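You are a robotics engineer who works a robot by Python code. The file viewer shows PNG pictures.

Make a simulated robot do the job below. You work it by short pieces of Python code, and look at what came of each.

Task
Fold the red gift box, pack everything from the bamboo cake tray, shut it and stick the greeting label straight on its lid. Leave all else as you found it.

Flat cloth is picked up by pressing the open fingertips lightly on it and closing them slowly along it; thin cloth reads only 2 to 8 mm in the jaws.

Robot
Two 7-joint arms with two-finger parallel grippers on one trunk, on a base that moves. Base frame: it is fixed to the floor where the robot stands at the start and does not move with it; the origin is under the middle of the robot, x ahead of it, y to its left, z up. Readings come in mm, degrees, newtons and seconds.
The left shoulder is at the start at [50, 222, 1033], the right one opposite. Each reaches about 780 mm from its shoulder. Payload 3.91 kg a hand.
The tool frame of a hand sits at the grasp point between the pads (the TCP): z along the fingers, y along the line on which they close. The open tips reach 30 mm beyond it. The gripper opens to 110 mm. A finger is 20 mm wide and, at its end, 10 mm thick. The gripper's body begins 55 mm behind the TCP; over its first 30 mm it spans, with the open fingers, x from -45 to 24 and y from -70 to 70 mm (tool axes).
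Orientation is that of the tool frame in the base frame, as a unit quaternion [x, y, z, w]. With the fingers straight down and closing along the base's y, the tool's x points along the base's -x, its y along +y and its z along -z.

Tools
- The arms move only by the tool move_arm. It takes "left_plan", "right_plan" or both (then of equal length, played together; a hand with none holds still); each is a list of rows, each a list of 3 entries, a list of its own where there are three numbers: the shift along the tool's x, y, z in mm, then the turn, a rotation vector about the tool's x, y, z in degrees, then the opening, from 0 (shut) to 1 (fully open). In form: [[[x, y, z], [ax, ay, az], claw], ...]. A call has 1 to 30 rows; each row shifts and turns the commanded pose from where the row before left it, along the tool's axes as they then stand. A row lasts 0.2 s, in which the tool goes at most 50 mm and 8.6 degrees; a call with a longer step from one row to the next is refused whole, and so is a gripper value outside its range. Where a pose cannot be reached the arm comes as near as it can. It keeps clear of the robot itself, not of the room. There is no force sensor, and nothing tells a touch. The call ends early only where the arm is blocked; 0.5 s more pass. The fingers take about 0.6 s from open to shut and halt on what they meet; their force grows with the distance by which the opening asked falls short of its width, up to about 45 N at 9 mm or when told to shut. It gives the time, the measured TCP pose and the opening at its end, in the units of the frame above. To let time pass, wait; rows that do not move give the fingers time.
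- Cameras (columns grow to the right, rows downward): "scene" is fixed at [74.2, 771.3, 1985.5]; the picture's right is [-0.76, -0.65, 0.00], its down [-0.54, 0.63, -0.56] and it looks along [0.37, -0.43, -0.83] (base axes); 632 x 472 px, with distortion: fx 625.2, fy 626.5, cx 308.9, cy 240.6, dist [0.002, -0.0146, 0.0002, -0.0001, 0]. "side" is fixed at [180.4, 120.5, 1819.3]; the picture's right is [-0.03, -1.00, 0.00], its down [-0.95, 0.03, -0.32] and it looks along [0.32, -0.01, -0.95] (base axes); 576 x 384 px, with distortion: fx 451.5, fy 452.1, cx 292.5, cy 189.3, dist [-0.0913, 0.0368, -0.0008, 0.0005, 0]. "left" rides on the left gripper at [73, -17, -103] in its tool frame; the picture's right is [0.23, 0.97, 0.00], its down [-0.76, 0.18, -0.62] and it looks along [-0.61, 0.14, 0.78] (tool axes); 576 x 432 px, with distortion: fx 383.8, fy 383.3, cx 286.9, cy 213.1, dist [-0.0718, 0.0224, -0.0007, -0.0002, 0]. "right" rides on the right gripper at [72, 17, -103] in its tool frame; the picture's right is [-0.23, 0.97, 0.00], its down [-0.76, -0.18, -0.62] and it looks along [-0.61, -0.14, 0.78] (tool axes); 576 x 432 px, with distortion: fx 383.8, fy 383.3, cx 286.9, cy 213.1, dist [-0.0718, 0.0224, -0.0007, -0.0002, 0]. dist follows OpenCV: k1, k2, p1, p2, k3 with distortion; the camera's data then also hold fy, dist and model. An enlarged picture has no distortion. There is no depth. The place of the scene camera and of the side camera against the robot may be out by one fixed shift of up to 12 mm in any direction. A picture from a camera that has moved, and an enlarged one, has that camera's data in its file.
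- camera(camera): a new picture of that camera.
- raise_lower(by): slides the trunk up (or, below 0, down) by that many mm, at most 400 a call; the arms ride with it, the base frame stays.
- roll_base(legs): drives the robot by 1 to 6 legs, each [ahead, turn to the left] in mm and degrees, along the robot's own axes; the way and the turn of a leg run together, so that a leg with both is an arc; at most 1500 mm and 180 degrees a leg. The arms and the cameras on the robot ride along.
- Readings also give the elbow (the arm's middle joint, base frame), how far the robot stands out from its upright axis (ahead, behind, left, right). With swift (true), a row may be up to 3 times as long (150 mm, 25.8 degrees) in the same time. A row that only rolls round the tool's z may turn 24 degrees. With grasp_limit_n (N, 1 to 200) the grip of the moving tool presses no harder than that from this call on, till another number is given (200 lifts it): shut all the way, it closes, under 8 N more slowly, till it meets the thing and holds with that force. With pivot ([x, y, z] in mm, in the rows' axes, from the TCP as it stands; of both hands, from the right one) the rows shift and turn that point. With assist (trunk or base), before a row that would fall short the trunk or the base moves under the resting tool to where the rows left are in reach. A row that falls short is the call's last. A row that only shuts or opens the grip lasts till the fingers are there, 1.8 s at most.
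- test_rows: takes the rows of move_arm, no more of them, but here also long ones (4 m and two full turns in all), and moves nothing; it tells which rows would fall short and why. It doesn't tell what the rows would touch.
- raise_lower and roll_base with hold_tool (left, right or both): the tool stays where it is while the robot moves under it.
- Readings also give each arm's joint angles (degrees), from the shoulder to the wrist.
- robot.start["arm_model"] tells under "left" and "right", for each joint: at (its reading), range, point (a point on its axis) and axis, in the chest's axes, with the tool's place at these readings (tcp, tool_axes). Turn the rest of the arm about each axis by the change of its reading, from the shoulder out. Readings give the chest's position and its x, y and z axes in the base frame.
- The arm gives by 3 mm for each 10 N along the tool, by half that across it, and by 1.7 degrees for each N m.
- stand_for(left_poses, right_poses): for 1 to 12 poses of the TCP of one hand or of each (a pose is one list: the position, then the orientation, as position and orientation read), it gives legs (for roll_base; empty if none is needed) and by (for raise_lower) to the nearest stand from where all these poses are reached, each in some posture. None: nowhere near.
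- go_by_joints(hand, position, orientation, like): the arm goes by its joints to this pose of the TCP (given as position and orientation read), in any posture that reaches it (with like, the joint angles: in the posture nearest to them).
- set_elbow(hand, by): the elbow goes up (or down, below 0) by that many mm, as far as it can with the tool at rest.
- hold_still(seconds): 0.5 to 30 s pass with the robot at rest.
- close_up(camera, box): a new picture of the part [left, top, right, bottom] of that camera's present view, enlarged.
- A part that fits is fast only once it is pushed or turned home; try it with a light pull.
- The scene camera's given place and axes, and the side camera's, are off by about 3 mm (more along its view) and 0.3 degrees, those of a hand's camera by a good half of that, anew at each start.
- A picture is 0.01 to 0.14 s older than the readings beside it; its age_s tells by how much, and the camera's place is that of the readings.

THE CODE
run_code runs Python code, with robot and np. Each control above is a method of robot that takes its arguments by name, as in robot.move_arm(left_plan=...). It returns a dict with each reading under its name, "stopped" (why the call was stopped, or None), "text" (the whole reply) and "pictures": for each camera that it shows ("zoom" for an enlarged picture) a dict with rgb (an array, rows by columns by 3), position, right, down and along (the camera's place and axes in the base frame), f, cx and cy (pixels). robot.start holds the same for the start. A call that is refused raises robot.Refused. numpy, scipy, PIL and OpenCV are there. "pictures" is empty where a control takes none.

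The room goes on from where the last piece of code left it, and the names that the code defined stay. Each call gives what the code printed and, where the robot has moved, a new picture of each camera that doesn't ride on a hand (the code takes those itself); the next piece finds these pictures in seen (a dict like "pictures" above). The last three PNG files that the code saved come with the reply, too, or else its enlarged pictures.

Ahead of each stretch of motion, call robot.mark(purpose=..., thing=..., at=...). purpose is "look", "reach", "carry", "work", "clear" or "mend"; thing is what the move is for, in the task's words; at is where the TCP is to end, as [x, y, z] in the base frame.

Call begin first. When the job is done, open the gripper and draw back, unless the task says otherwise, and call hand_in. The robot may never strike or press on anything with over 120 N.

Request:
begin()

```text
The code runs in /workdir/runs/start0.
clock: 0.0
left_position: [334.9, 225.7, 1080.6]
left_orientation: [-0.001, 1.0, 0.0, 0.0]
left_width: 110.1
left_joint angles: [-13.8, 137.0, 42.5, 109.4, -40.5, 91.1, -136.1]
left_elbow: [117.3, 416.7, 1251.0]
right_position: [260.5, -100.1, 1086.0]
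right_orientation: [0.001, 1.0, 0.001, 0.001]
right_width: 110.0
right_joint angles: [111.7, 29.6, -59.1, 116.3, -51.0, 115.2, -78.9]
right_elbow: [293.4, -354.7, 1143.9]
trunk travel left (down, up): [-275.0, 207.0]
robot x, y, heading: [0.1, -2.4, -0.1]
stands out: [383.0, 293.0, 489.0, 423.0]
chest position: [-0.4, 0.2, 1033.2]
chest axes: [[1.0, 0.0, 0.0], [0.0, 1.0, 0.0], [0.0, 0.0, 1.0]]
at 0 s; pictures: scene, side
```

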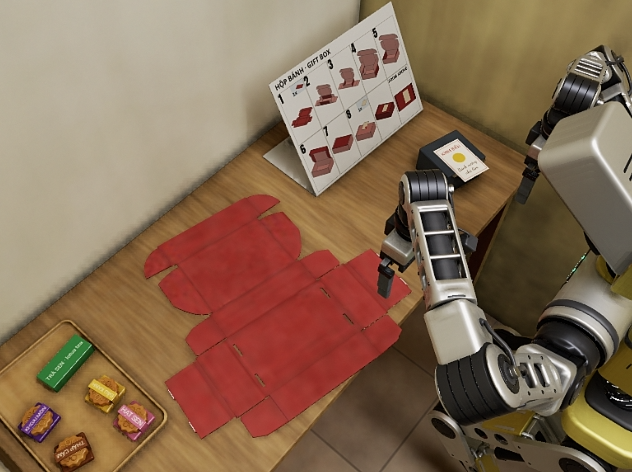

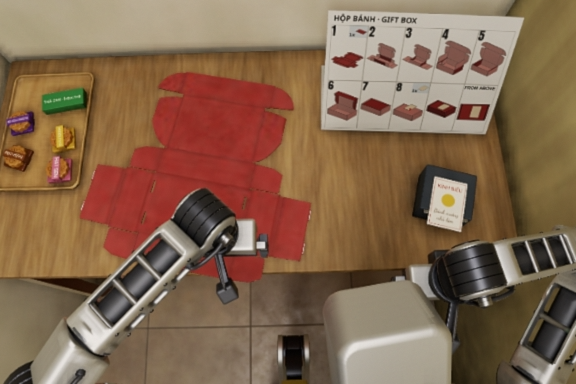

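```python
from PIL import Image
import cv2, json
print(robot.start.keys())
for k,v in robot.start.items():
    if k not in ('pictures','text'): print(k, v)
def save(p,name):
    Image.fromarray(p['rgb']).save(name)
r=robot.close_up(camera='side',box=[315,0,531,144]); print(r['text']); p=r['pictures']['zoom']; print({k:v for k,v in p.items() if k!='rgb'}, p['rgb'].shape)
save(p,'card.png')
r=robot.close_up(camera='side',box=[320,20,425,90]);save(r['pictures']['zoom'],'card1.png')
r=robot.close_up(camera='side',box=[410,20,515,90]);save(r['pictures']['zoom'],'card2.png')
```

```text
dict_keys(['stopped', 'text', 'clock', 'left_position', 'left_orientation', 'left_width', 'left_joint angles', 'left_elbow', 'right_position', 'right_orientation', 'right_width', 'right_joint angles', 'right_elbow', 'trunk travel left (down, up)', 'robot x, y, heading', 'stands out', 'chest position', 'chest axes', 'pictures', 'arm_model'])
stopped None
clock 0.0
left_position [334.9, 225.7, 1080.6]
left_orientation [-0.001, 1.0, 0.0, 0.0]
left_width 110.1
left_joint angles [-13.8, 137.0, 42.5, 109.4, -40.5, 91.1, -136.1]
left_elbow [117.3, 416.7, 1251.0]
right_position [260.5, -100.1, 1086.0]
right_orientation [0.001, 1.0, 0.001, 0.001]
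right_width 110.0
right_joint angles [111.7, 29.6, -59.1, 116.3, -51.0, 115.2, -78.9]
right_elbow [293.4, -354.7, 1143.9]
trunk travel left (down, up) [-275.0, 207.0]
robot x, y, heading [0.1, -2.4, -0.1]
stands out [383.0, 293.0, 489.0, 423.0]
chest position [-0.4, 0.2, 1033.2]
chest axes [[1.0, 0.0, 0.0], [0.0, 1.0, 0.0], [0.0, 0.0, 1.0]]
arm_model {'left': {'at': [-13.77, 136.98, 42.48, 109.44, -40.54, 91.12, -136.08], 'range': [[-66.0, 170.0], [-23.0, 147.0], [-147.0, 147.0], [2.0, 144.0], [-164.0, 164.0], [-115.0, 115.0], [-172.0, 172.0]], 'point': [[50.0, 157.8, 0.0], [50.0, 222.2, 0.0], [65.5, 283.2, 63.4], [118.3, 415.4, 216.8], [193.5, 361.1, 233.8], [334.7, 225.5, 237.7], [334.8, 225.5, 182.7]], 'axis': [[0.0, -1.0, 0.0], [0.9712, 0.0, -0.2381], [-0.1741, -0.6823, -0.7101], [0.5362, 0.5392, -0.6495], [-0.7209, 0.6927, -0.0201], [0.6929, 0.7211, 0.0006], [-0.0008, 0.0, 1.0]], 'slides': [False, False, False, False, False, False, False], 'tcp': [334.9, 225.5, 47.7], 'tool_axes': [[-1.0, -0.0011, -0.0008], [-0.0011, 1.0, 0.0], [0.0008, 0.0, -1.0]]}, 'right': {'at': [111.73, 29.57, -59.13, 116.27, -51.04, 115.16, -78.85], 'range': [[-66.0, 170.0], [-23.0, 147.0], [-147.0, 147.0], [2.0, 144.0], [-164.0, 164.0], [-115.0, 115.0], [-172.0, 172.0]], 'point': [[50.0, -157.8, 0.0], [50.0, -222.2, 0.0], [122.1, -266.3, 28.8], [294.5, -354.2, 108.5], [294.7, -274.6, 159.1], [260.4, -100.7, 242.4], [260.4, -100.7, 187.4]], 'axis': [[0.0, -1.0, 0.0], [0.3703, 0.0, -0.9289], [0.8079, -0.4935, 0.3221], [-0.553, -0.4462, 0.7036], [-0.1751, 0.8879, 0.4255], [-0.9811, -0.1935, -0.0001], [0.0, 0.0003, -1.0]], 'slides': [False, False, False, False, False, False, False], 'tcp': [260.4, -100.6, 52.4], 'tool_axes': [[-1.0, -0.0002, 0.0], [-0.0002, 1.0, 0.0003], [0.0, 0.0003, -1.0]]}}
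2.55 times; it has an f, cx and cy of its own
{'position': array([ 180.4,  120.5, 1819.3]), 'right': array([-0.0264, -0.9997,  0.    ]), 'down': array([-0.9462,  0.025 , -0.3227]), 'along': array([ 0.3226, -0.0085, -0.9465]), 'f': 1153.2, 'cx': -56.2, 'cy': 499.5, 'age_s': 0.1} (384, 576, 3)
at 0 s; pictures: card.png, card1.png, card2.png
```

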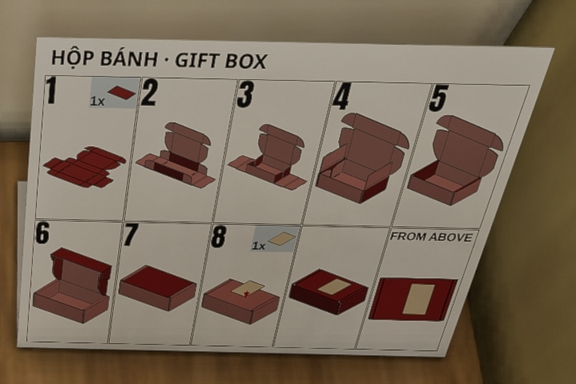

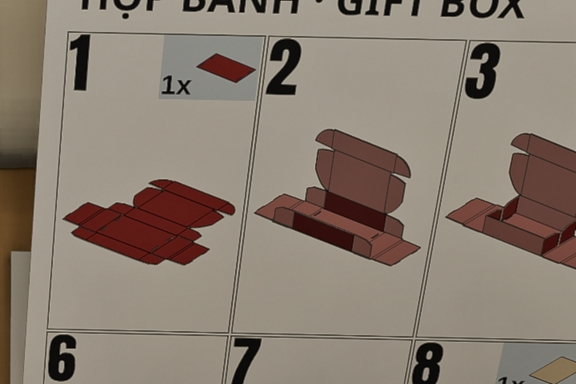

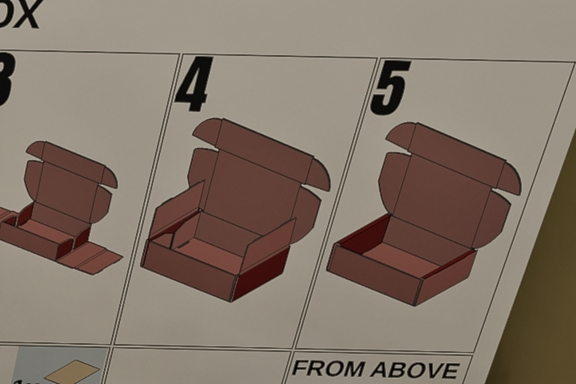

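```python
r=robot.close_up(camera='side',box=[320,75,415,138]);save(r['pictures']['zoom'],'card1.png')
r=robot.close_up(camera='side',box=[405,75,500,138]);save(r['pictures']['zoom'],'card2.png')
r=robot.close_up(camera='side',box=[385,30,480,93]);save(r['pictures']['zoom'],'card3.png')
```

```text
at 0 s; pictures: card1.png, card2.png, card3.png
```

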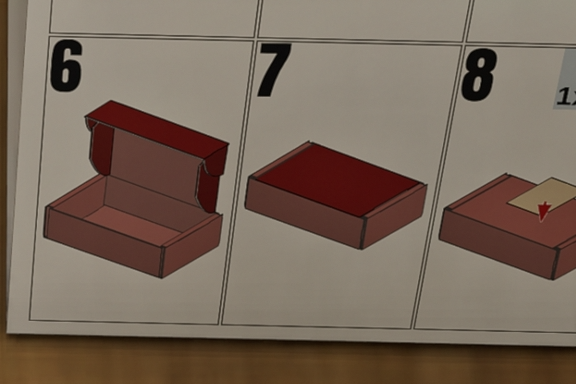

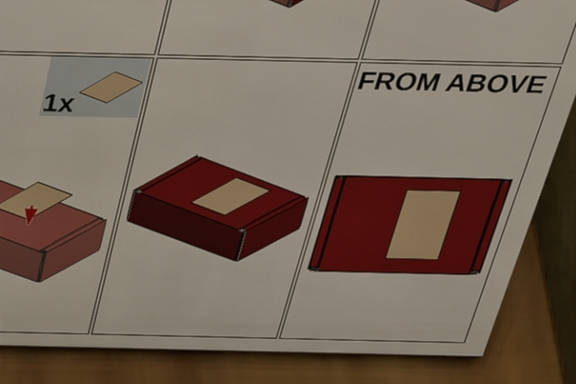

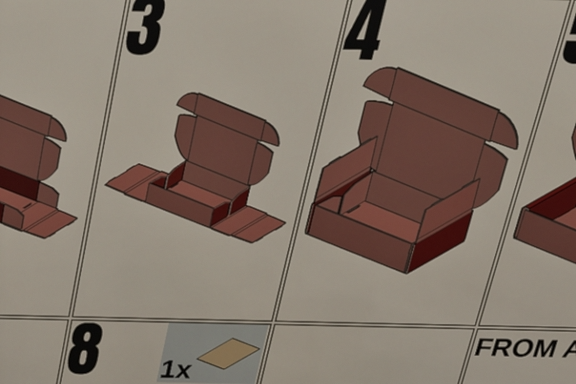

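```python
Z={}
r=robot.close_up(camera='scene',box=[120,180,440,450]);Z['scene_blank']=r['pictures']['zoom'];save(r['pictures']['zoom'],'a.png')
r=robot.close_up(camera='side',box=[45,65,345,285]);Z['side_blank']=r['pictures']['zoom'];save(r['pictures']['zoom'],'b.png')
r=robot.close_up(camera='side',box=[390,150,510,240]);Z['side_label']=r['pictures']['zoom'];save(r['pictures']['zoom'],'c.png')
```

```text
at 0 s; pictures: a.png, b.png, c.png
```

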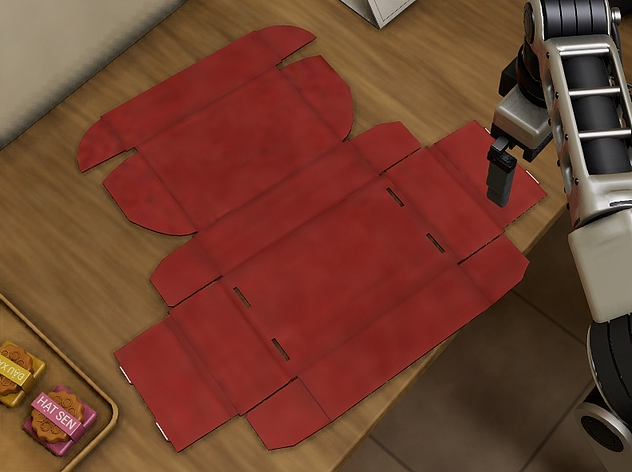

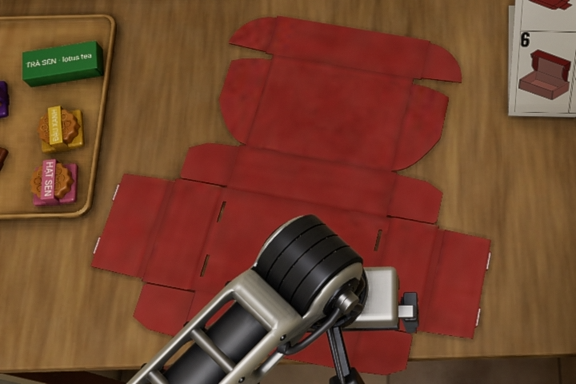

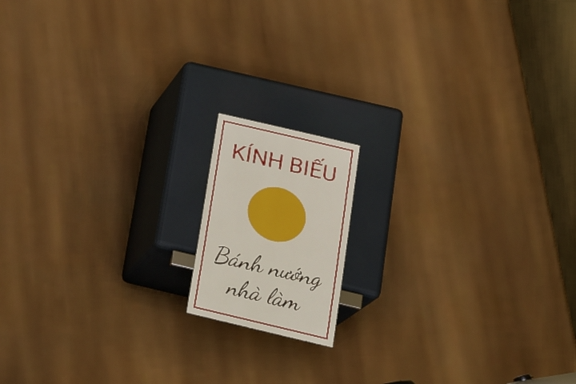

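```python
r=robot.camera(camera='left');Z['L0']=r['pictures']['left'];save(Z['L0'],'a.png'); print({k:v for k,v in Z['L0'].items() if k!='rgb'})
r=robot.camera(camera='right');Z['R0']=r['pictures']['right'];save(Z['R0'],'b.png')
r=robot.close_up(camera='scene',box=[0,310,200,472]);Z['scene_tray']=r['pictures']['zoom'];save(r['pictures']['zoom'],'c.png')
print({k:v for k,v in robot.start['pictures']['side'].items() if k!='rgb'})
```

```text
{'position': array([ 261. ,  208.2, 1182.7]), 'right': array([-0.2285,  0.9736, -0.0015]), 'down': array([0.761 , 0.1795, 0.6234]), 'along': array([ 0.6073,  0.1413, -0.7819]), 'f': 383.8, 'cx': 286.9, 'cy': 213.1, 'fy': 383.3, 'dist': array([-0.0718,  0.0224, -0.0007, -0.0002,  0.    ]), 'model': 'radial', 'age_s': 0.088}
{'position': array([ 180.4,  120.5, 1819.3]), 'right': array([-0.0264, -0.9997,  0.    ]), 'down': array([-0.9462,  0.025 , -0.3227]), 'along': array([ 0.3226, -0.0085, -0.9465]), 'f': 451.5, 'cx': 292.5, 'cy': 189.3, 'fy': 452.1, 'dist': array([-0.0913,  0.0368, -0.0008,  0.0005,  0.    ]), 'model': 'radial', 'age_s': 0.1}
at 0 s; pictures: a.png, b.png, c.png
```

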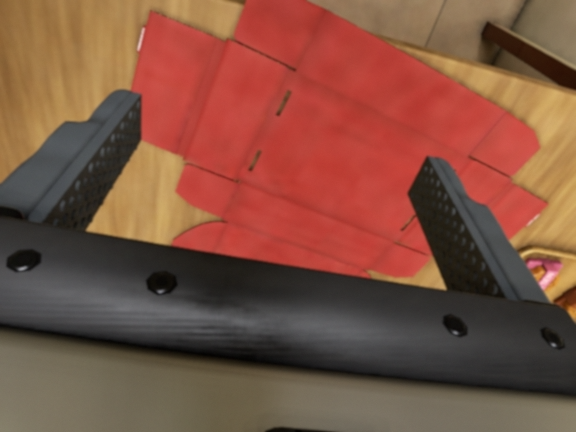

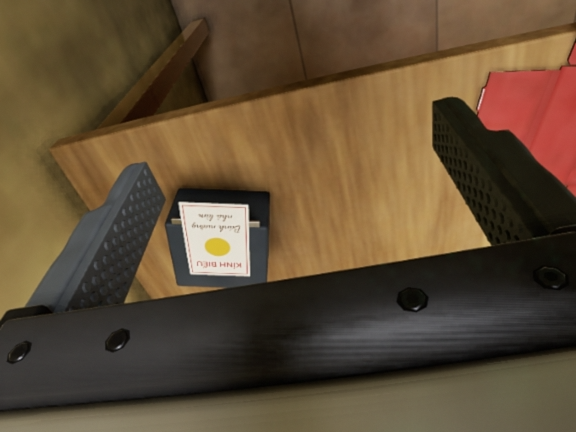

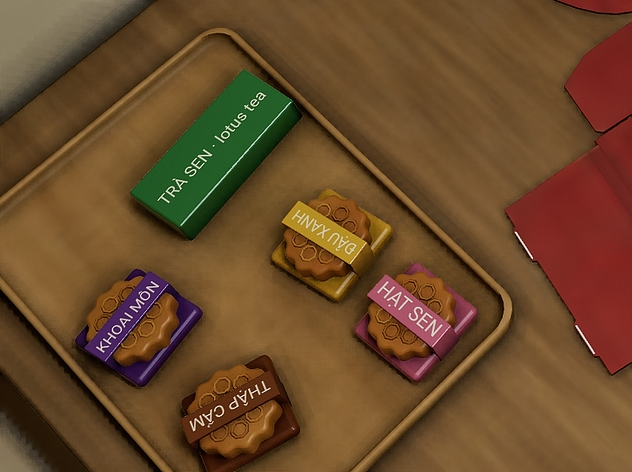

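```python
from scipy.spatial.transform import Rotation as Rot
from scipy.optimize import least_squares
np.set_printoptions(precision=1,suppress=True,linewidth=150)
def KD(p):
    K=np.array([[p['f'],0,p['cx']],[0,p.get('fy',p['f']),p['cy']],[0,0,1.]])
    D=np.array(p.get('dist',np.zeros(5)),float)
    return K,D
def Rc(p): return np.array([p['right'],p['down'],p['along']],float)
def ray(p,uv):
    K,D=KD(p)
    n=cv2.undistortPoints(np.array([[uv]],float),K,D)[0,0]
    d=Rc(p).T@np.array([n[0],n[1],1]); return np.array(p['position'],float),d/np.linalg.norm(d)
def onz(p,uv,z):
    o,d=ray(p,uv); return o+d*(z-o[2])/d[2]
def proj(p,P):
    P=np.atleast_2d(np.array(P,float)); K,D=KD(p)
    X=(P-p['position'])@Rc(p).T
    x=X[:,0]/X[:,2];y=X[:,1]/X[:,2];r2=x*x+y*y
    k=1+D[0]*r2+D[1]*r2*r2+D[4]*r2**3
    xd=x*k+2*D[2]*x*y+D[3]*(r2+2*x*x); yd=y*k+D[2]*(r2+2*y*y)+2*D[3]*x*y
    return np.stack([K[0,0]*xd+K[0,2],K[1,1]*yd+K[1,2]],1)
def tri(*obs):
    A=np.zeros((3,3));b=np.zeros(3);rs=[]
    for p,uv in obs:
        o,d=ray(p,uv);M=np.eye(3)-np.outer(d,d);A+=M;b+=M@o;rs.append((o,M))
    X=np.linalg.solve(A,b)
    return X,[round(float(np.linalg.norm(M@(X-o))),1) for o,M in rs]
sc,sd,L0,R0=Z['scene_blank'],Z['side_blank'],Z['L0'],Z['R0']
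print('slot L far',tri((sc,(242,297)),(sd,(222,211))), tri((sc,(242,297)),(sd,(222,211)),(L0,(408,223))))
print('slot R far',tri((sc,(395,197)),(sd,(378,240))), tri((sc,(395,197)),(sd,(378,240)),(L0,(255,160))))
print('slot R near',tri((sc,(435,243)),(L0,(284,103))))
print('L far corner',tri((sc,(114,353)),(sd,(124,175))))
print('L near corner',tri((sc,(178,452)),(sd,(92,267)),(L0,(549,203))))
print('R far',tri((sc,(474,120)),(sd,(491,238))))
print('R near',tri((sc,(547,195)),(sd,(474,338))),tri((L0,(150,10)),(R0,(490,72))))
print('lid ear tip L',tri((sc,(80,173)),(sd,(229,42))))
print('lid ear tip R',tri((sc,(317,37)),(sd,(462,82))))
```

```text
slot L far (array([547.8, 451.8, 781.1]), [3.9, 3.9]) (array([550.2, 450.5, 778.8]), [5.2, 3.3, 3.8])
slot R far (array([498.1, 227.7, 779.7]), [4.5, 4.5]) (array([498.9, 226.7, 781.3]), [5.8, 3.5, 3.3])
slot R near (array([419.7, 243.5, 778.6]), [4.6, 4.6])
L far corner (array([608.5, 598.4, 782.6]), [2.2, 2.2])
L near corner (array([474.4, 628.8, 775.2]), [4.1, 2.3, 3.9])
R far (array([496.8,  67. , 774.9]), [6.0, 6.0])
R near (array([356.6,  95.6, 770.4]), [4.7, 4.7]) (array([361.1,  97. , 786.9]), [2.1, 2.1])
lid ear tip L (array([827.6, 462.4, 777.9]), [4.1, 4.1])
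lid ear tip R (array([744.7, 102. , 781.3]), [5.5, 5.5])
at 0 s; pictures: none, as the robot has not moved
```

```python
def ortho(p,z,xr,yr,s=1.5,O=None,ang=0,grid=50):
    # picture: up=+x, left=+y
    xs=np.arange(xr[1],xr[0],-1/s);ys=np.arange(yr[1],yr[0],-1/s)
    X,Y=np.meshgrid(xs,ys,indexing='ij')
    if O is not None:
        c,sn=np.cos(np.radians(ang)),np.sin(np.radians(ang))
        X,Y=O[0]+c*X-sn*Y,O[1]+sn*X+c*Y
    uv=proj(p,np.stack([X.ravel(),Y.ravel(),np.full(X.size,z)],1)).astype(np.float32)
    im=cv2.remap(p['rgb'],uv[:,0].reshape(X.shape),uv[:,1].reshape(X.shape),cv2.INTER_CUBIC)
    im=np.ascontiguousarray(im)
    if grid:
        for x in range(int(np.ceil(xr[0]/grid))*grid,int(xr[1]),grid):
            r_=int((xr[1]-x)*s); cv2.line(im,(0,r_),(10,r_),(255,255,255),1); cv2.putText(im,str(x),(12,r_+4),0,0.4,(255,255,255),1)
            for y in range(int(np.ceil(yr[0]/grid))*grid,int(yr[1]),grid):
                cv2.circle(im,(int((yr[1]-y)*s),r_),1,(0,255,255),-1)
        for y in range(int(np.ceil(yr[0]/grid))*grid,int(yr[1]),grid):
            c_=int((yr[1]-y)*s); cv2.line(im,(c_,0),(c_,10),(255,255,255),1); cv2.putText(im,str(y),(c_-12,22),0,0.4,(255,255,255),1)
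    return im
def sv(im,name): Image.fromarray(im).save(name)
sv(ortho(sc,781,(280,880),(30,680),s=1.6),'a.png')
sv(ortho(sd,781,(280,880),(30,680),s=1.6),'b.png')
sv(ortho(L0,781,(280,880),(30,680),s=1.6),'c.png')
```

```text
at 0 s; pictures: a.png, b.png, c.png
```

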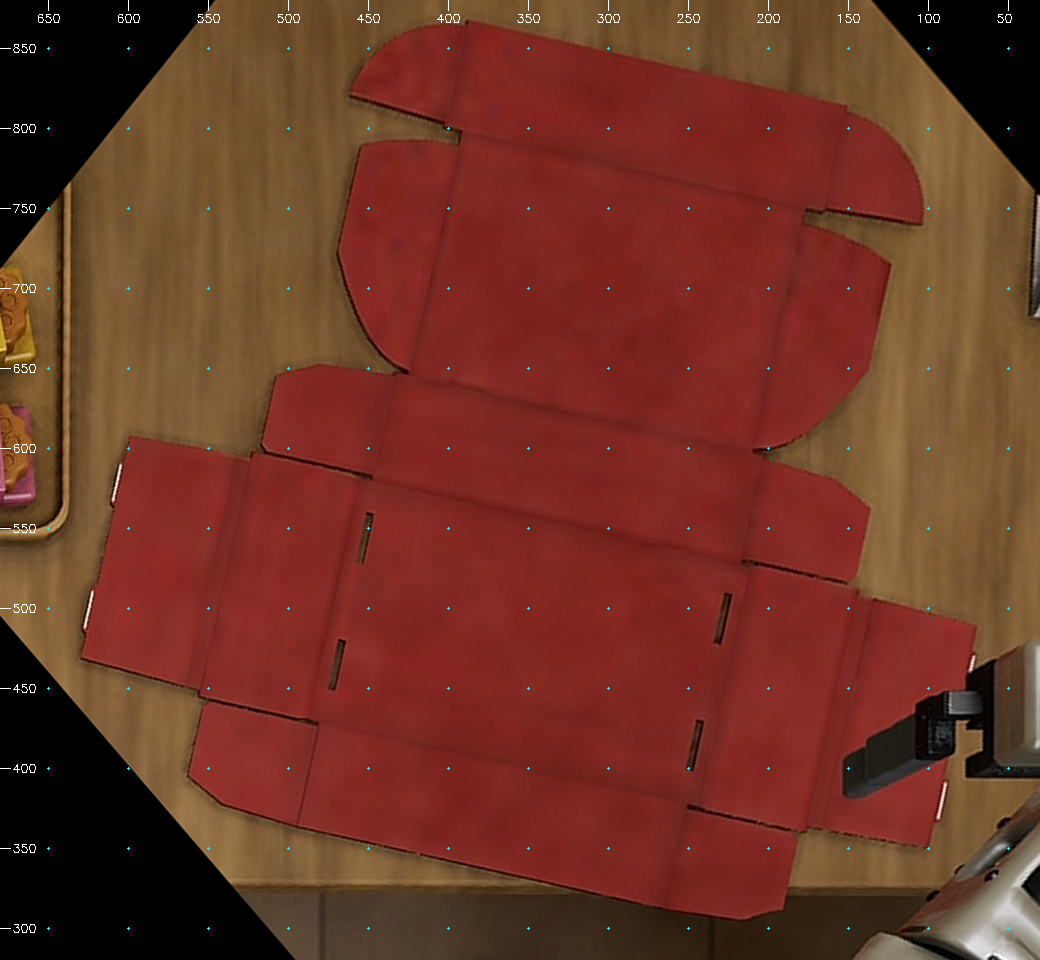

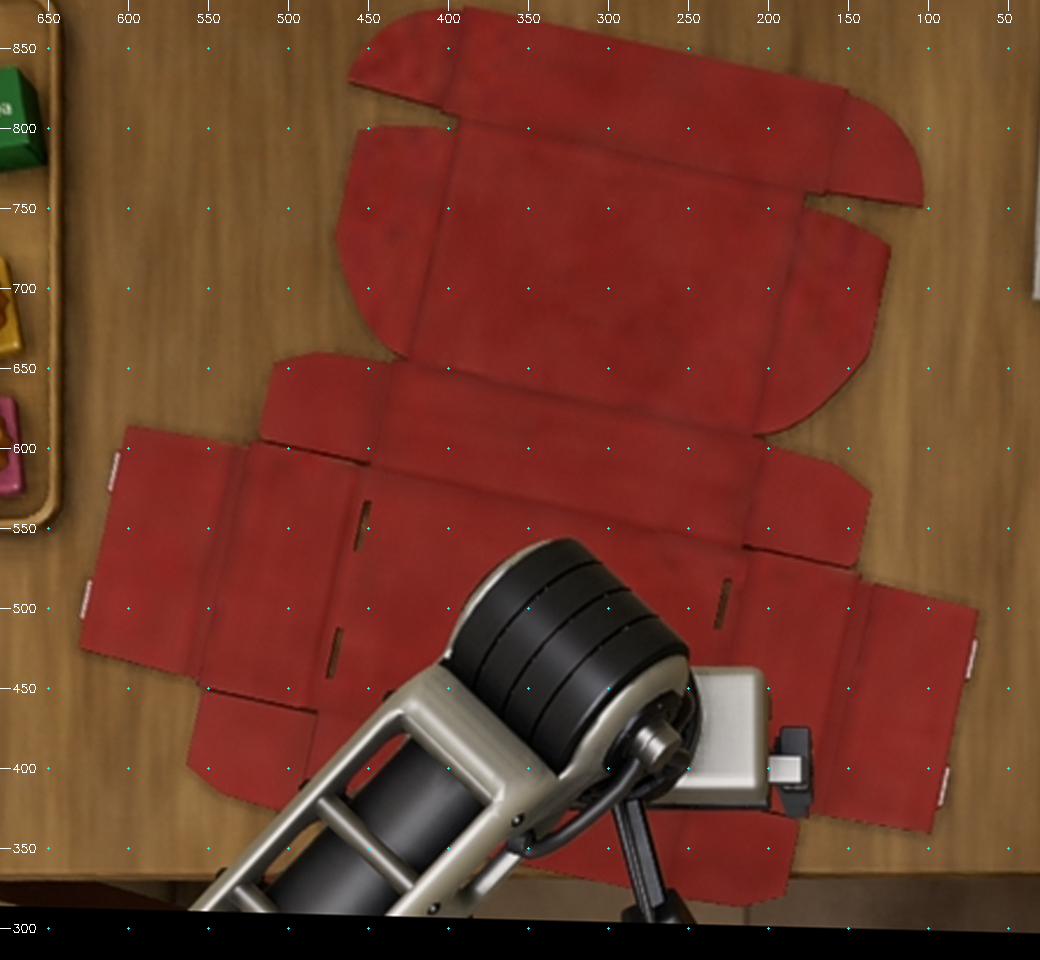

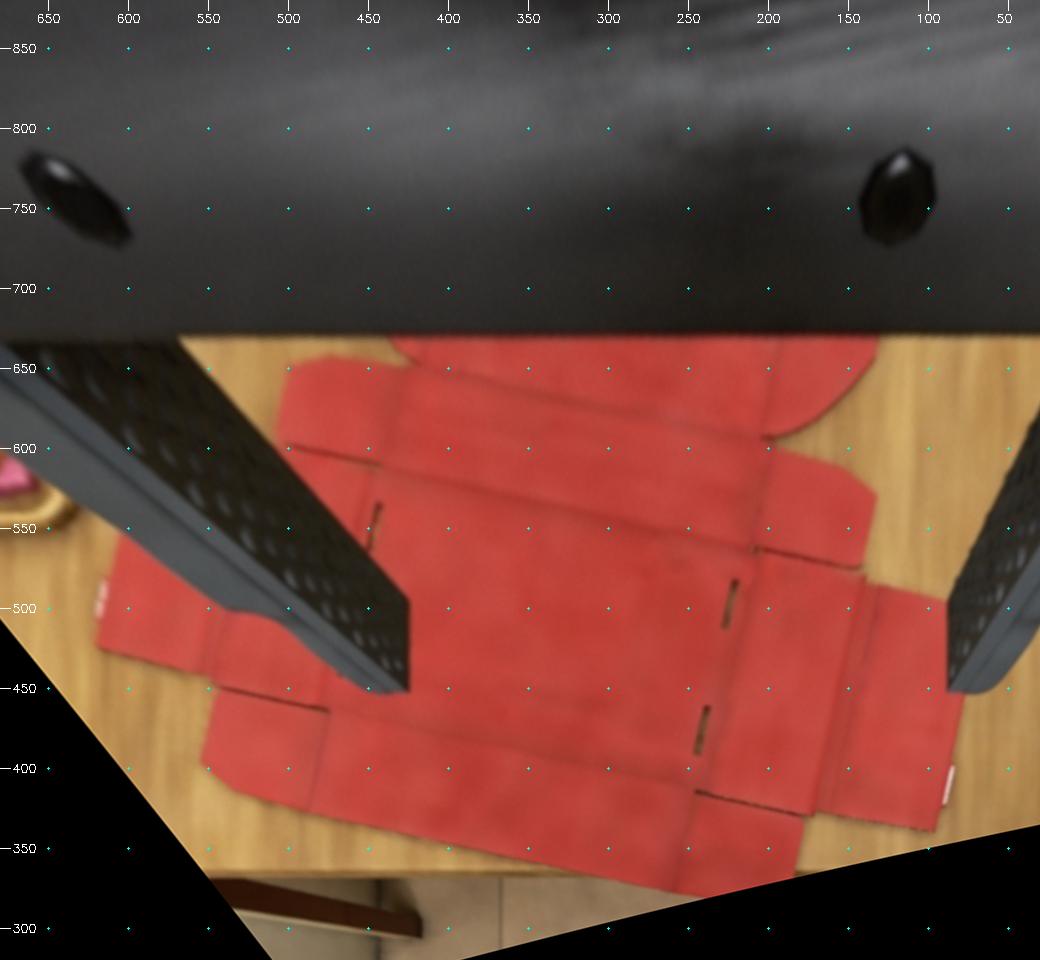

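```python
import time
def cu(cam,box):
    return robot.close_up(camera=cam,box=[int(b) for b in box])['pictures']['zoom']
tiles=[]
for x0 in (135,225,315):
    for y0 in (185,250,315,370):
        tiles.append(cu('scene',[x0,y0,x0+108,y0+80]))
def mosaic(tiles,z,xr,yr,s,O,ang,grid=0):
    xs=np.arange(xr[1],xr[0],-1/s);ys=np.arange(yr[1],yr[0],-1/s)
    X,Y=np.meshgrid(xs,ys,indexing='ij')
    c,sn=np.cos(np.radians(ang)),np.sin(np.radians(ang))
    X,Y=O[0]+c*X-sn*Y,O[1]+sn*X+c*Y
    P=np.stack([X.ravel(),Y.ravel(),np.full(X.size,z)],1)
    acc=np.zeros(X.shape+(3,));w=np.zeros(X.shape)
    for p in tiles:
        uv=proj(p,P).astype(np.float32);h,wd=p['rgb'].shape[:2]
        u=uv[:,0].reshape(X.shape);v=uv[:,1].reshape(X.shape)
        ww=np.clip(np.minimum(np.minimum(u,wd-1-u),np.minimum(v,h-1-v)),0,40)
        acc+=cv2.remap(p['rgb'],u,v,cv2.INTER_LINEAR)*ww[...,None];w+=ww
    im=(acc/np.maximum(w,1e-6)[...,None]).astype(np.uint8)
    return im
def axes_on(im,xr,yr,s,grid=20):
    im=np.ascontiguousarray(im)
    for x in range(int(np.ceil(xr[0]/grid))*grid,int(xr[1]),grid):
        r_=int((xr[1]-x)*s); cv2.putText(im,str(x),(2,r_+4),0,0.4,(255,255,255),1)
        for y in range(int(np.ceil(yr[0]/grid))*grid,int(yr[1]),grid):
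            im[min(r_,im.shape[0]-1),min(int((yr[1]-y)*s),im.shape[1]-1)]=(0,255,255)
    for y in range(int(np.ceil(yr[0]/grid))*grid,int(yr[1]),grid):
        c_=int((yr[1]-y)*s); cv2.putText(im,str(y),(c_-12,12),0,0.4,(255,255,255),1)
    return im
im=mosaic(tiles,781,(-160,380),(-290,290),2,(479.06,348.75),-12.6)
im=np.clip(im.astype(float)*1.5,0,255).astype(np.uint8)
sv(axes_on(im,(-160,380),(-290,290),2,40),'a.png')
save(tiles[2],'b.png'); save(cu('scene',[400,100,632,472]),'c.png')
```

```text
at 0 s; pictures: a.png, b.png, c.png
```

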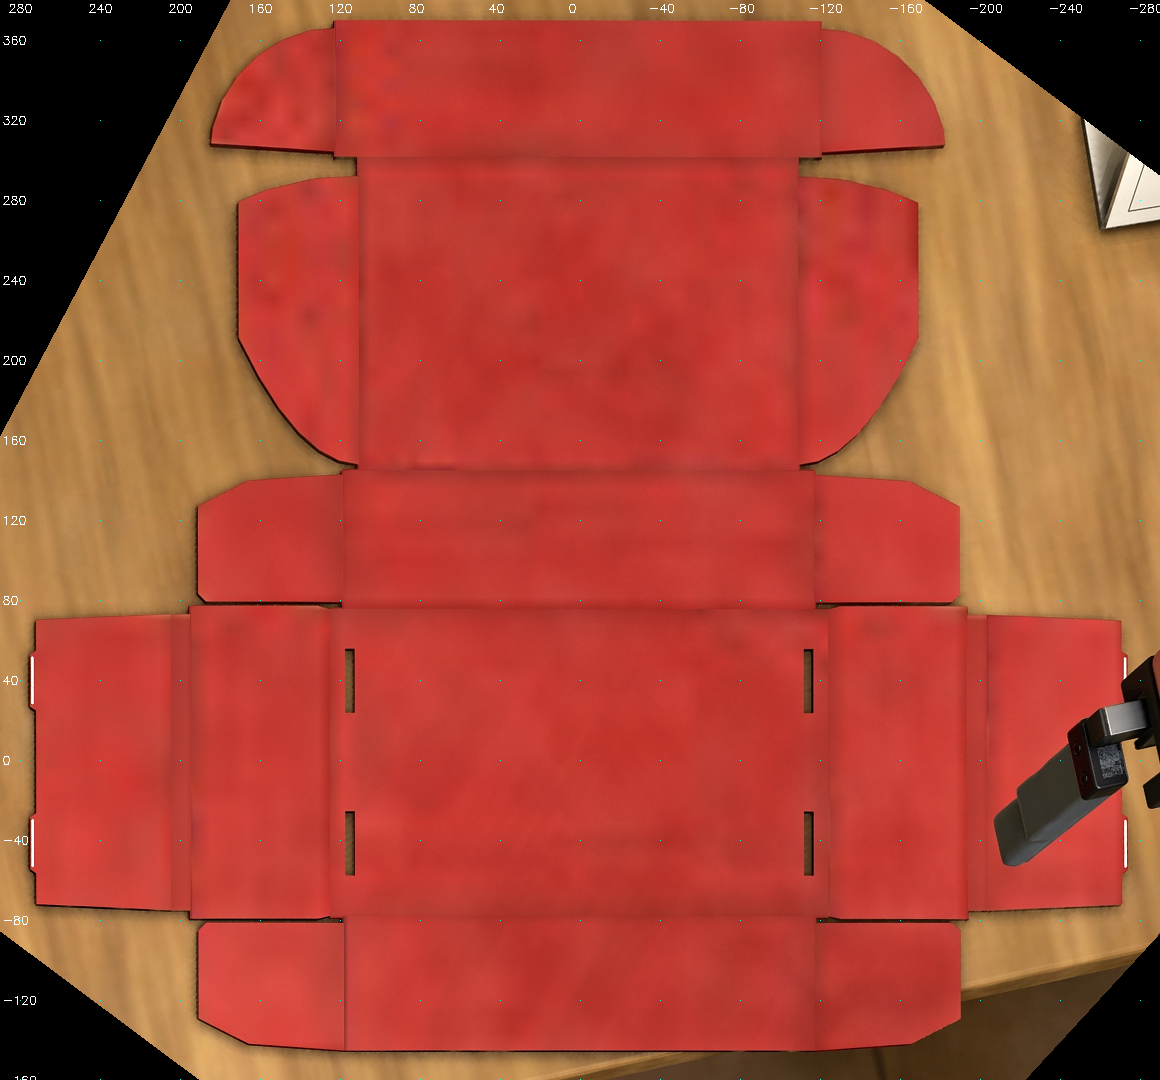

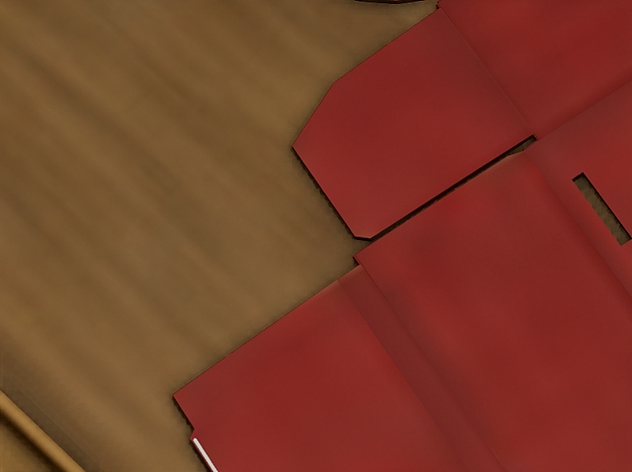

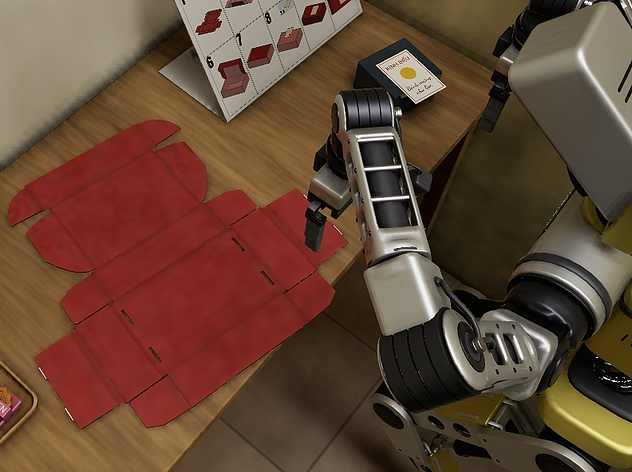

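```python
S0=robot.start['pictures']
for uv in [(292,335),(278,360),(308,360)]:
    print(uv,onz(S0['side'],uv,80),onz(S0['side'],uv,150))
print('table corners',onz(S0['side'],(10,60),779),onz(S0['side'],(495,50),779),onz(S0['side'],(525,262),779),onz(S0['side'],(0,277),779))
save(cu('side',[180,260,480,384]),'a.png')
save(cu('scene',[400,280,632,472]),'b.png')
save(cu('left',[380,120,540,310]),'c.png')
```

```text
(292, 335) [204.6 121.8  80. ] [203.6 121.8 150. ]
(278, 360) [117.4 175.3  80. ] [120. 173. 150.]
(308, 360) [114.6  65.8  80. ] [117.2  68.  150. ]
table corners [939.  895.8 779. ] [ 930.3 -465.1  779. ] [ 339.1 -432.8  779. ] [334.  808.9 779. ]
at 0 s; pictures: a.png, b.png, c.png
```

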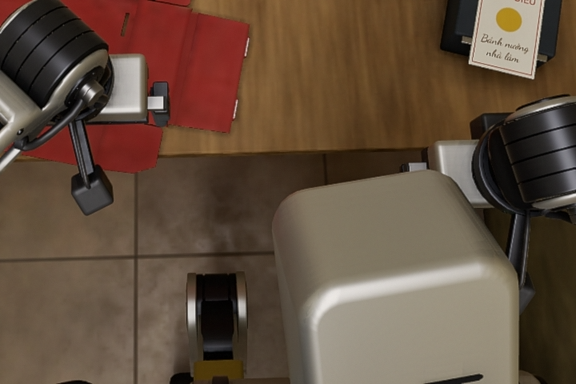

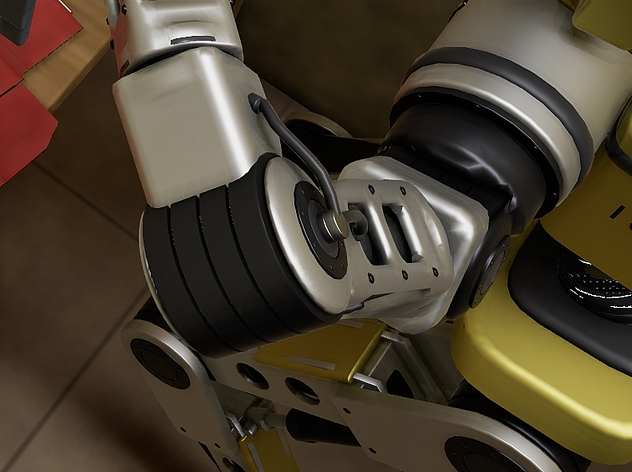

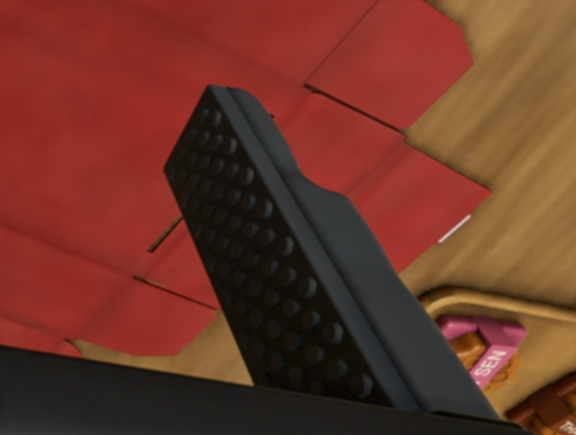

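```python
def Tof(st,h):
    T=np.eye(4);T[:3,:3]=Rot.from_quat(st[h+'_orientation']).as_matrix();T[:3,3]=st[h+'_position'];return T
def planeview(p,O,e1,e2,r1,r2,s):
    a=np.arange(r1[0],r1[1],1/s);b=np.arange(r2[0],r2[1],1/s)
    A,B=np.meshgrid(a,b)
    P=np.array(O)+A.ravel()[:,None]*np.array(e1)+B.ravel()[:,None]*np.array(e2)
    uv=proj(p,P).astype(np.float32)
    im=cv2.remap(p['rgb'],uv[:,0].reshape(A.shape),uv[:,1].reshape(A.shape),cv2.INTER_CUBIC)
    return np.ascontiguousarray(im)
def gridon(im,r1,r2,s,g=10,col=(0,255,255)):
    for a in range(int(np.ceil(r1[0]/g))*g,int(r1[1]),g):
        cv2.putText(im,str(a),(int((a-r1[0])*s)-8,12),0,0.4,(255,255,255),1)
        for b in range(int(np.ceil(r2[0]/g))*g,int(r2[1]),g):
            cv2.circle(im,(int((a-r1[0])*s),int((b-r2[0])*s)),1,col,-1)
    for b in range(int(np.ceil(r2[0]/g))*g,int(r2[1]),g):
        cv2.putText(im,str(b),(2,int((b-r2[0])*s)+4),0,0.4,(255,255,255),1)
    return im
TL=Tof(robot.start,'left')
pL=cu('left',[0,40,576,340])
im=planeview(L0,TL[:3,3]+10*TL[:3,0],TL[:3,1],TL[:3,2],(-90,90),(-70,40),6)
im=np.clip(im*1.6,0,255).astype(np.uint8)
sv(gridon(im,(-90,90),(-70,40),6),'a.png')
TR=Tof(robot.start,'right')
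im=planeview(R0,TR[:3,3]+10*TR[:3,0],TR[:3,1],TR[:3,2],(-90,90),(-70,40),6)
im=np.clip(im*1.6,0,255).astype(np.uint8)
sv(gridon(im,(-90,90),(-70,40),6),'b.png')
print('knee',[onz(S0['scene'],(459,425),z) for z in (300,400,500,600)])
print('head corner', tri((S0['scene'],(538,160)),(S0['side'],(326,298))), tri((S0['scene'],(552,120)),(S0['side'],(412,281))))
```

```text
knee [array([120.4,  90.9, 300. ]), array([117.7, 131.3, 400. ]), array([114.9, 171.6, 500. ]), array([112.2, 212. , 600. ])]
head corner (array([ 224.4,   80.2, 1289.3]), [3.4, 3.4]) (array([ 247.4,  -25. , 1274. ]), [1.5, 1.5])
at 0 s; pictures: a.png, b.png
```

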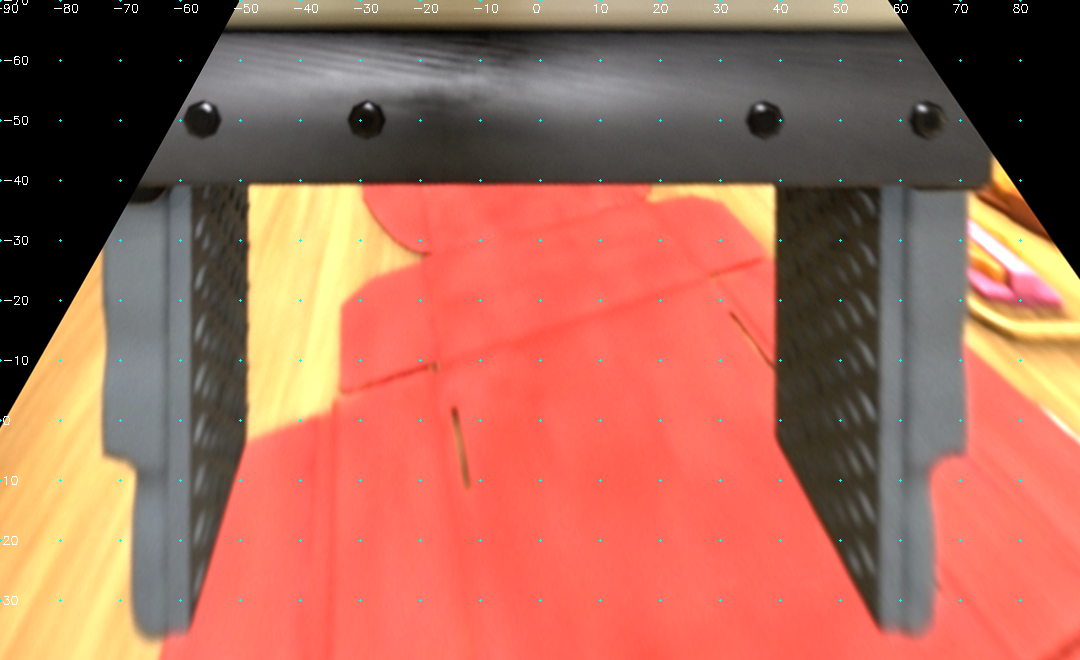

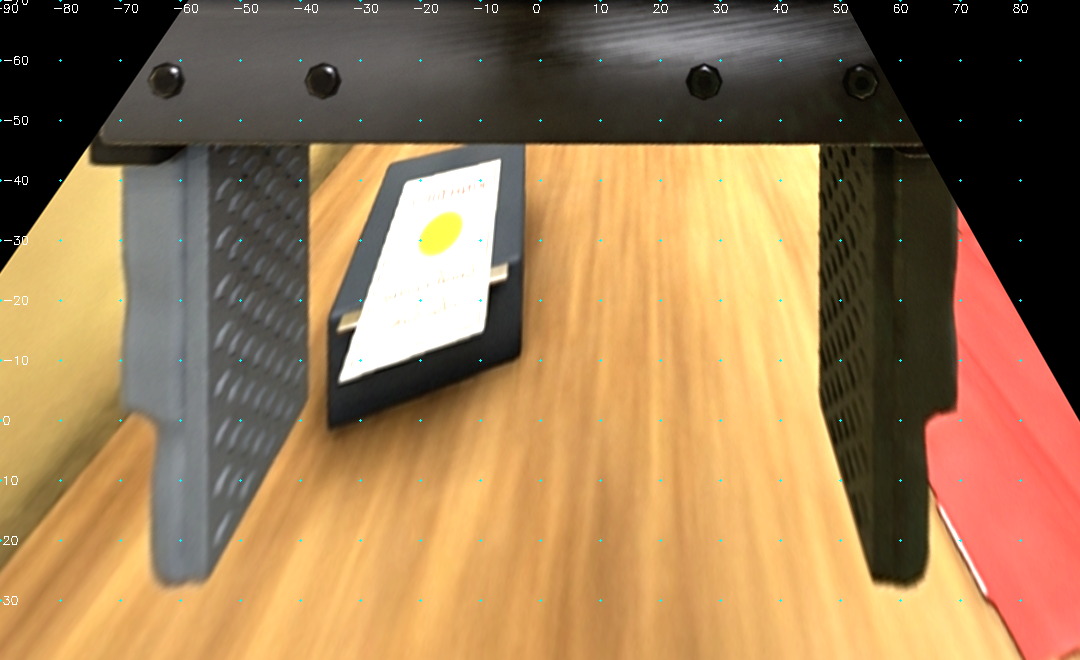

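```python
C={}
C['l1']=cu('left',[60,80,200,185]); C['l2']=cu('left',[370,140,510,245])
C['r1']=cu('right',[80,150,220,255]); C['r2']=cu('right',[385,85,525,190])
def br(p,g=1.0): return np.clip(255*(p['rgb']/255.)**0.6*g,0,255).astype(np.uint8)
def marks(p,P,col=(255,0,0),im=None,r=2):
    im=np.ascontiguousarray(br(p)) if im is None else im
    for uv in proj(p,P):
        if np.all(np.abs(uv)<5000): cv2.circle(im,(int(round(uv[0])),int(round(uv[1]))),r,col,-1)
    return im
def tp(T,P): return np.array(P,float)@T[:3,:3].T+T[:3,3]
fc=[[10,55,30],[-10,55,30],[10,-55,30],[-10,-55,30]]
sv(np.hstack([marks(C['l1'],tp(TL,fc)),marks(C['l2'],tp(TL,fc))]),'a.png')
sv(np.hstack([marks(C['r1'],tp(TR,fc)),marks(C['r2'],tp(TR,fc))]),'b.png')
```

```text
at 0 s; pictures: a.png, b.png
```

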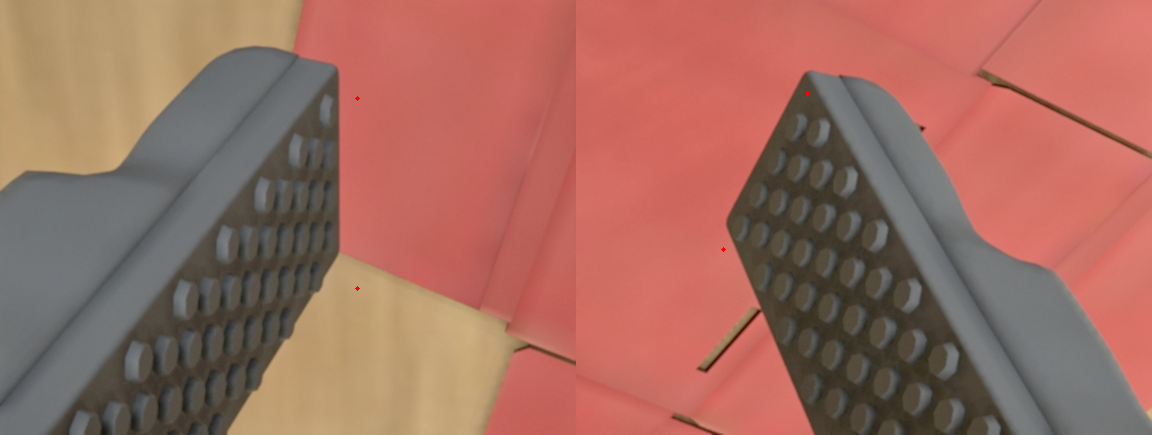

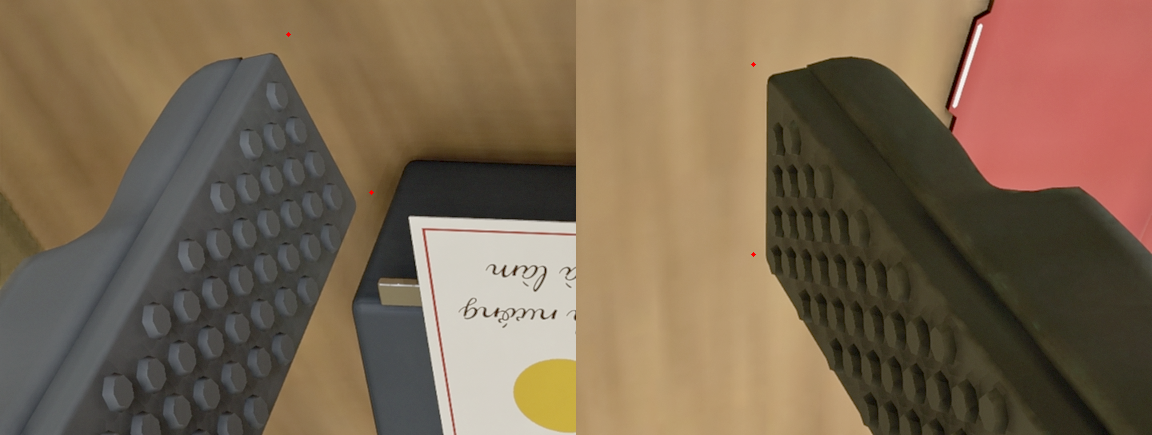

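```python
CORR={k:np.zeros(6) for k in ('left','right','scene','side')}
def fix(p,cam,c=None):
    c=CORR[cam] if c is None else c
    R=Rc(p); U,_,Vt=np.linalg.svd(R); R=U@Vt
    q=dict(p); q['position']=np.array(p['position'])+R.T@c[:3]
    R2=Rot.from_rotvec(np.radians(c[3:])).as_matrix()@R
    q['right'],q['down'],q['along']=R2; return q
# screws
C['l3']=cu('left',[0,200,288,416]);C['l4']=cu('left',[288,200,576,416])
C['r3']=cu('right',[0,200,288,416]);C['r4']=cu('right',[288,200,576,416])
sv(np.vstack([np.hstack([br(C['l3']),br(C['l4'])]),np.hstack([br(C['r3']),br(C['r4'])])]),'a.png')
# sharper views of the blank from the hands and the side camera
Lt=[cu('left',[x0,y0,x0+200,y0+150]) for x0 in (110,245,376) for y0 in (0,130)]
Rt=[cu('right',[416,10,576,130]),cu('right',[416,100,576,220])]
St=[cu('side',[x0,y0,x0+105,y0+70]) for x0 in (70,145,220) for y0 in (65,115,165,215)]
O0=(479.06,348.75)
xr,yr=(-160,380),(-290,290)
M={'scene':mosaic(tiles,781,xr,yr,3,O0,-12.6),'side':mosaic(St,781,xr,yr,3,O0,-12.6),'left':mosaic(Lt,781,xr,yr,3,O0,-12.6),'right':mosaic(Rt,781,xr,yr,3,O0,-12.6)}
sv(cv2.resize(np.vstack([np.hstack([M['scene'],M['side']]),np.hstack([M['left'],M['right']])]),None,fx=0.35,fy=0.35,interpolation=cv2.INTER_AREA),'b.png')
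```

```text
at 0 s; pictures: a.png, b.png
```

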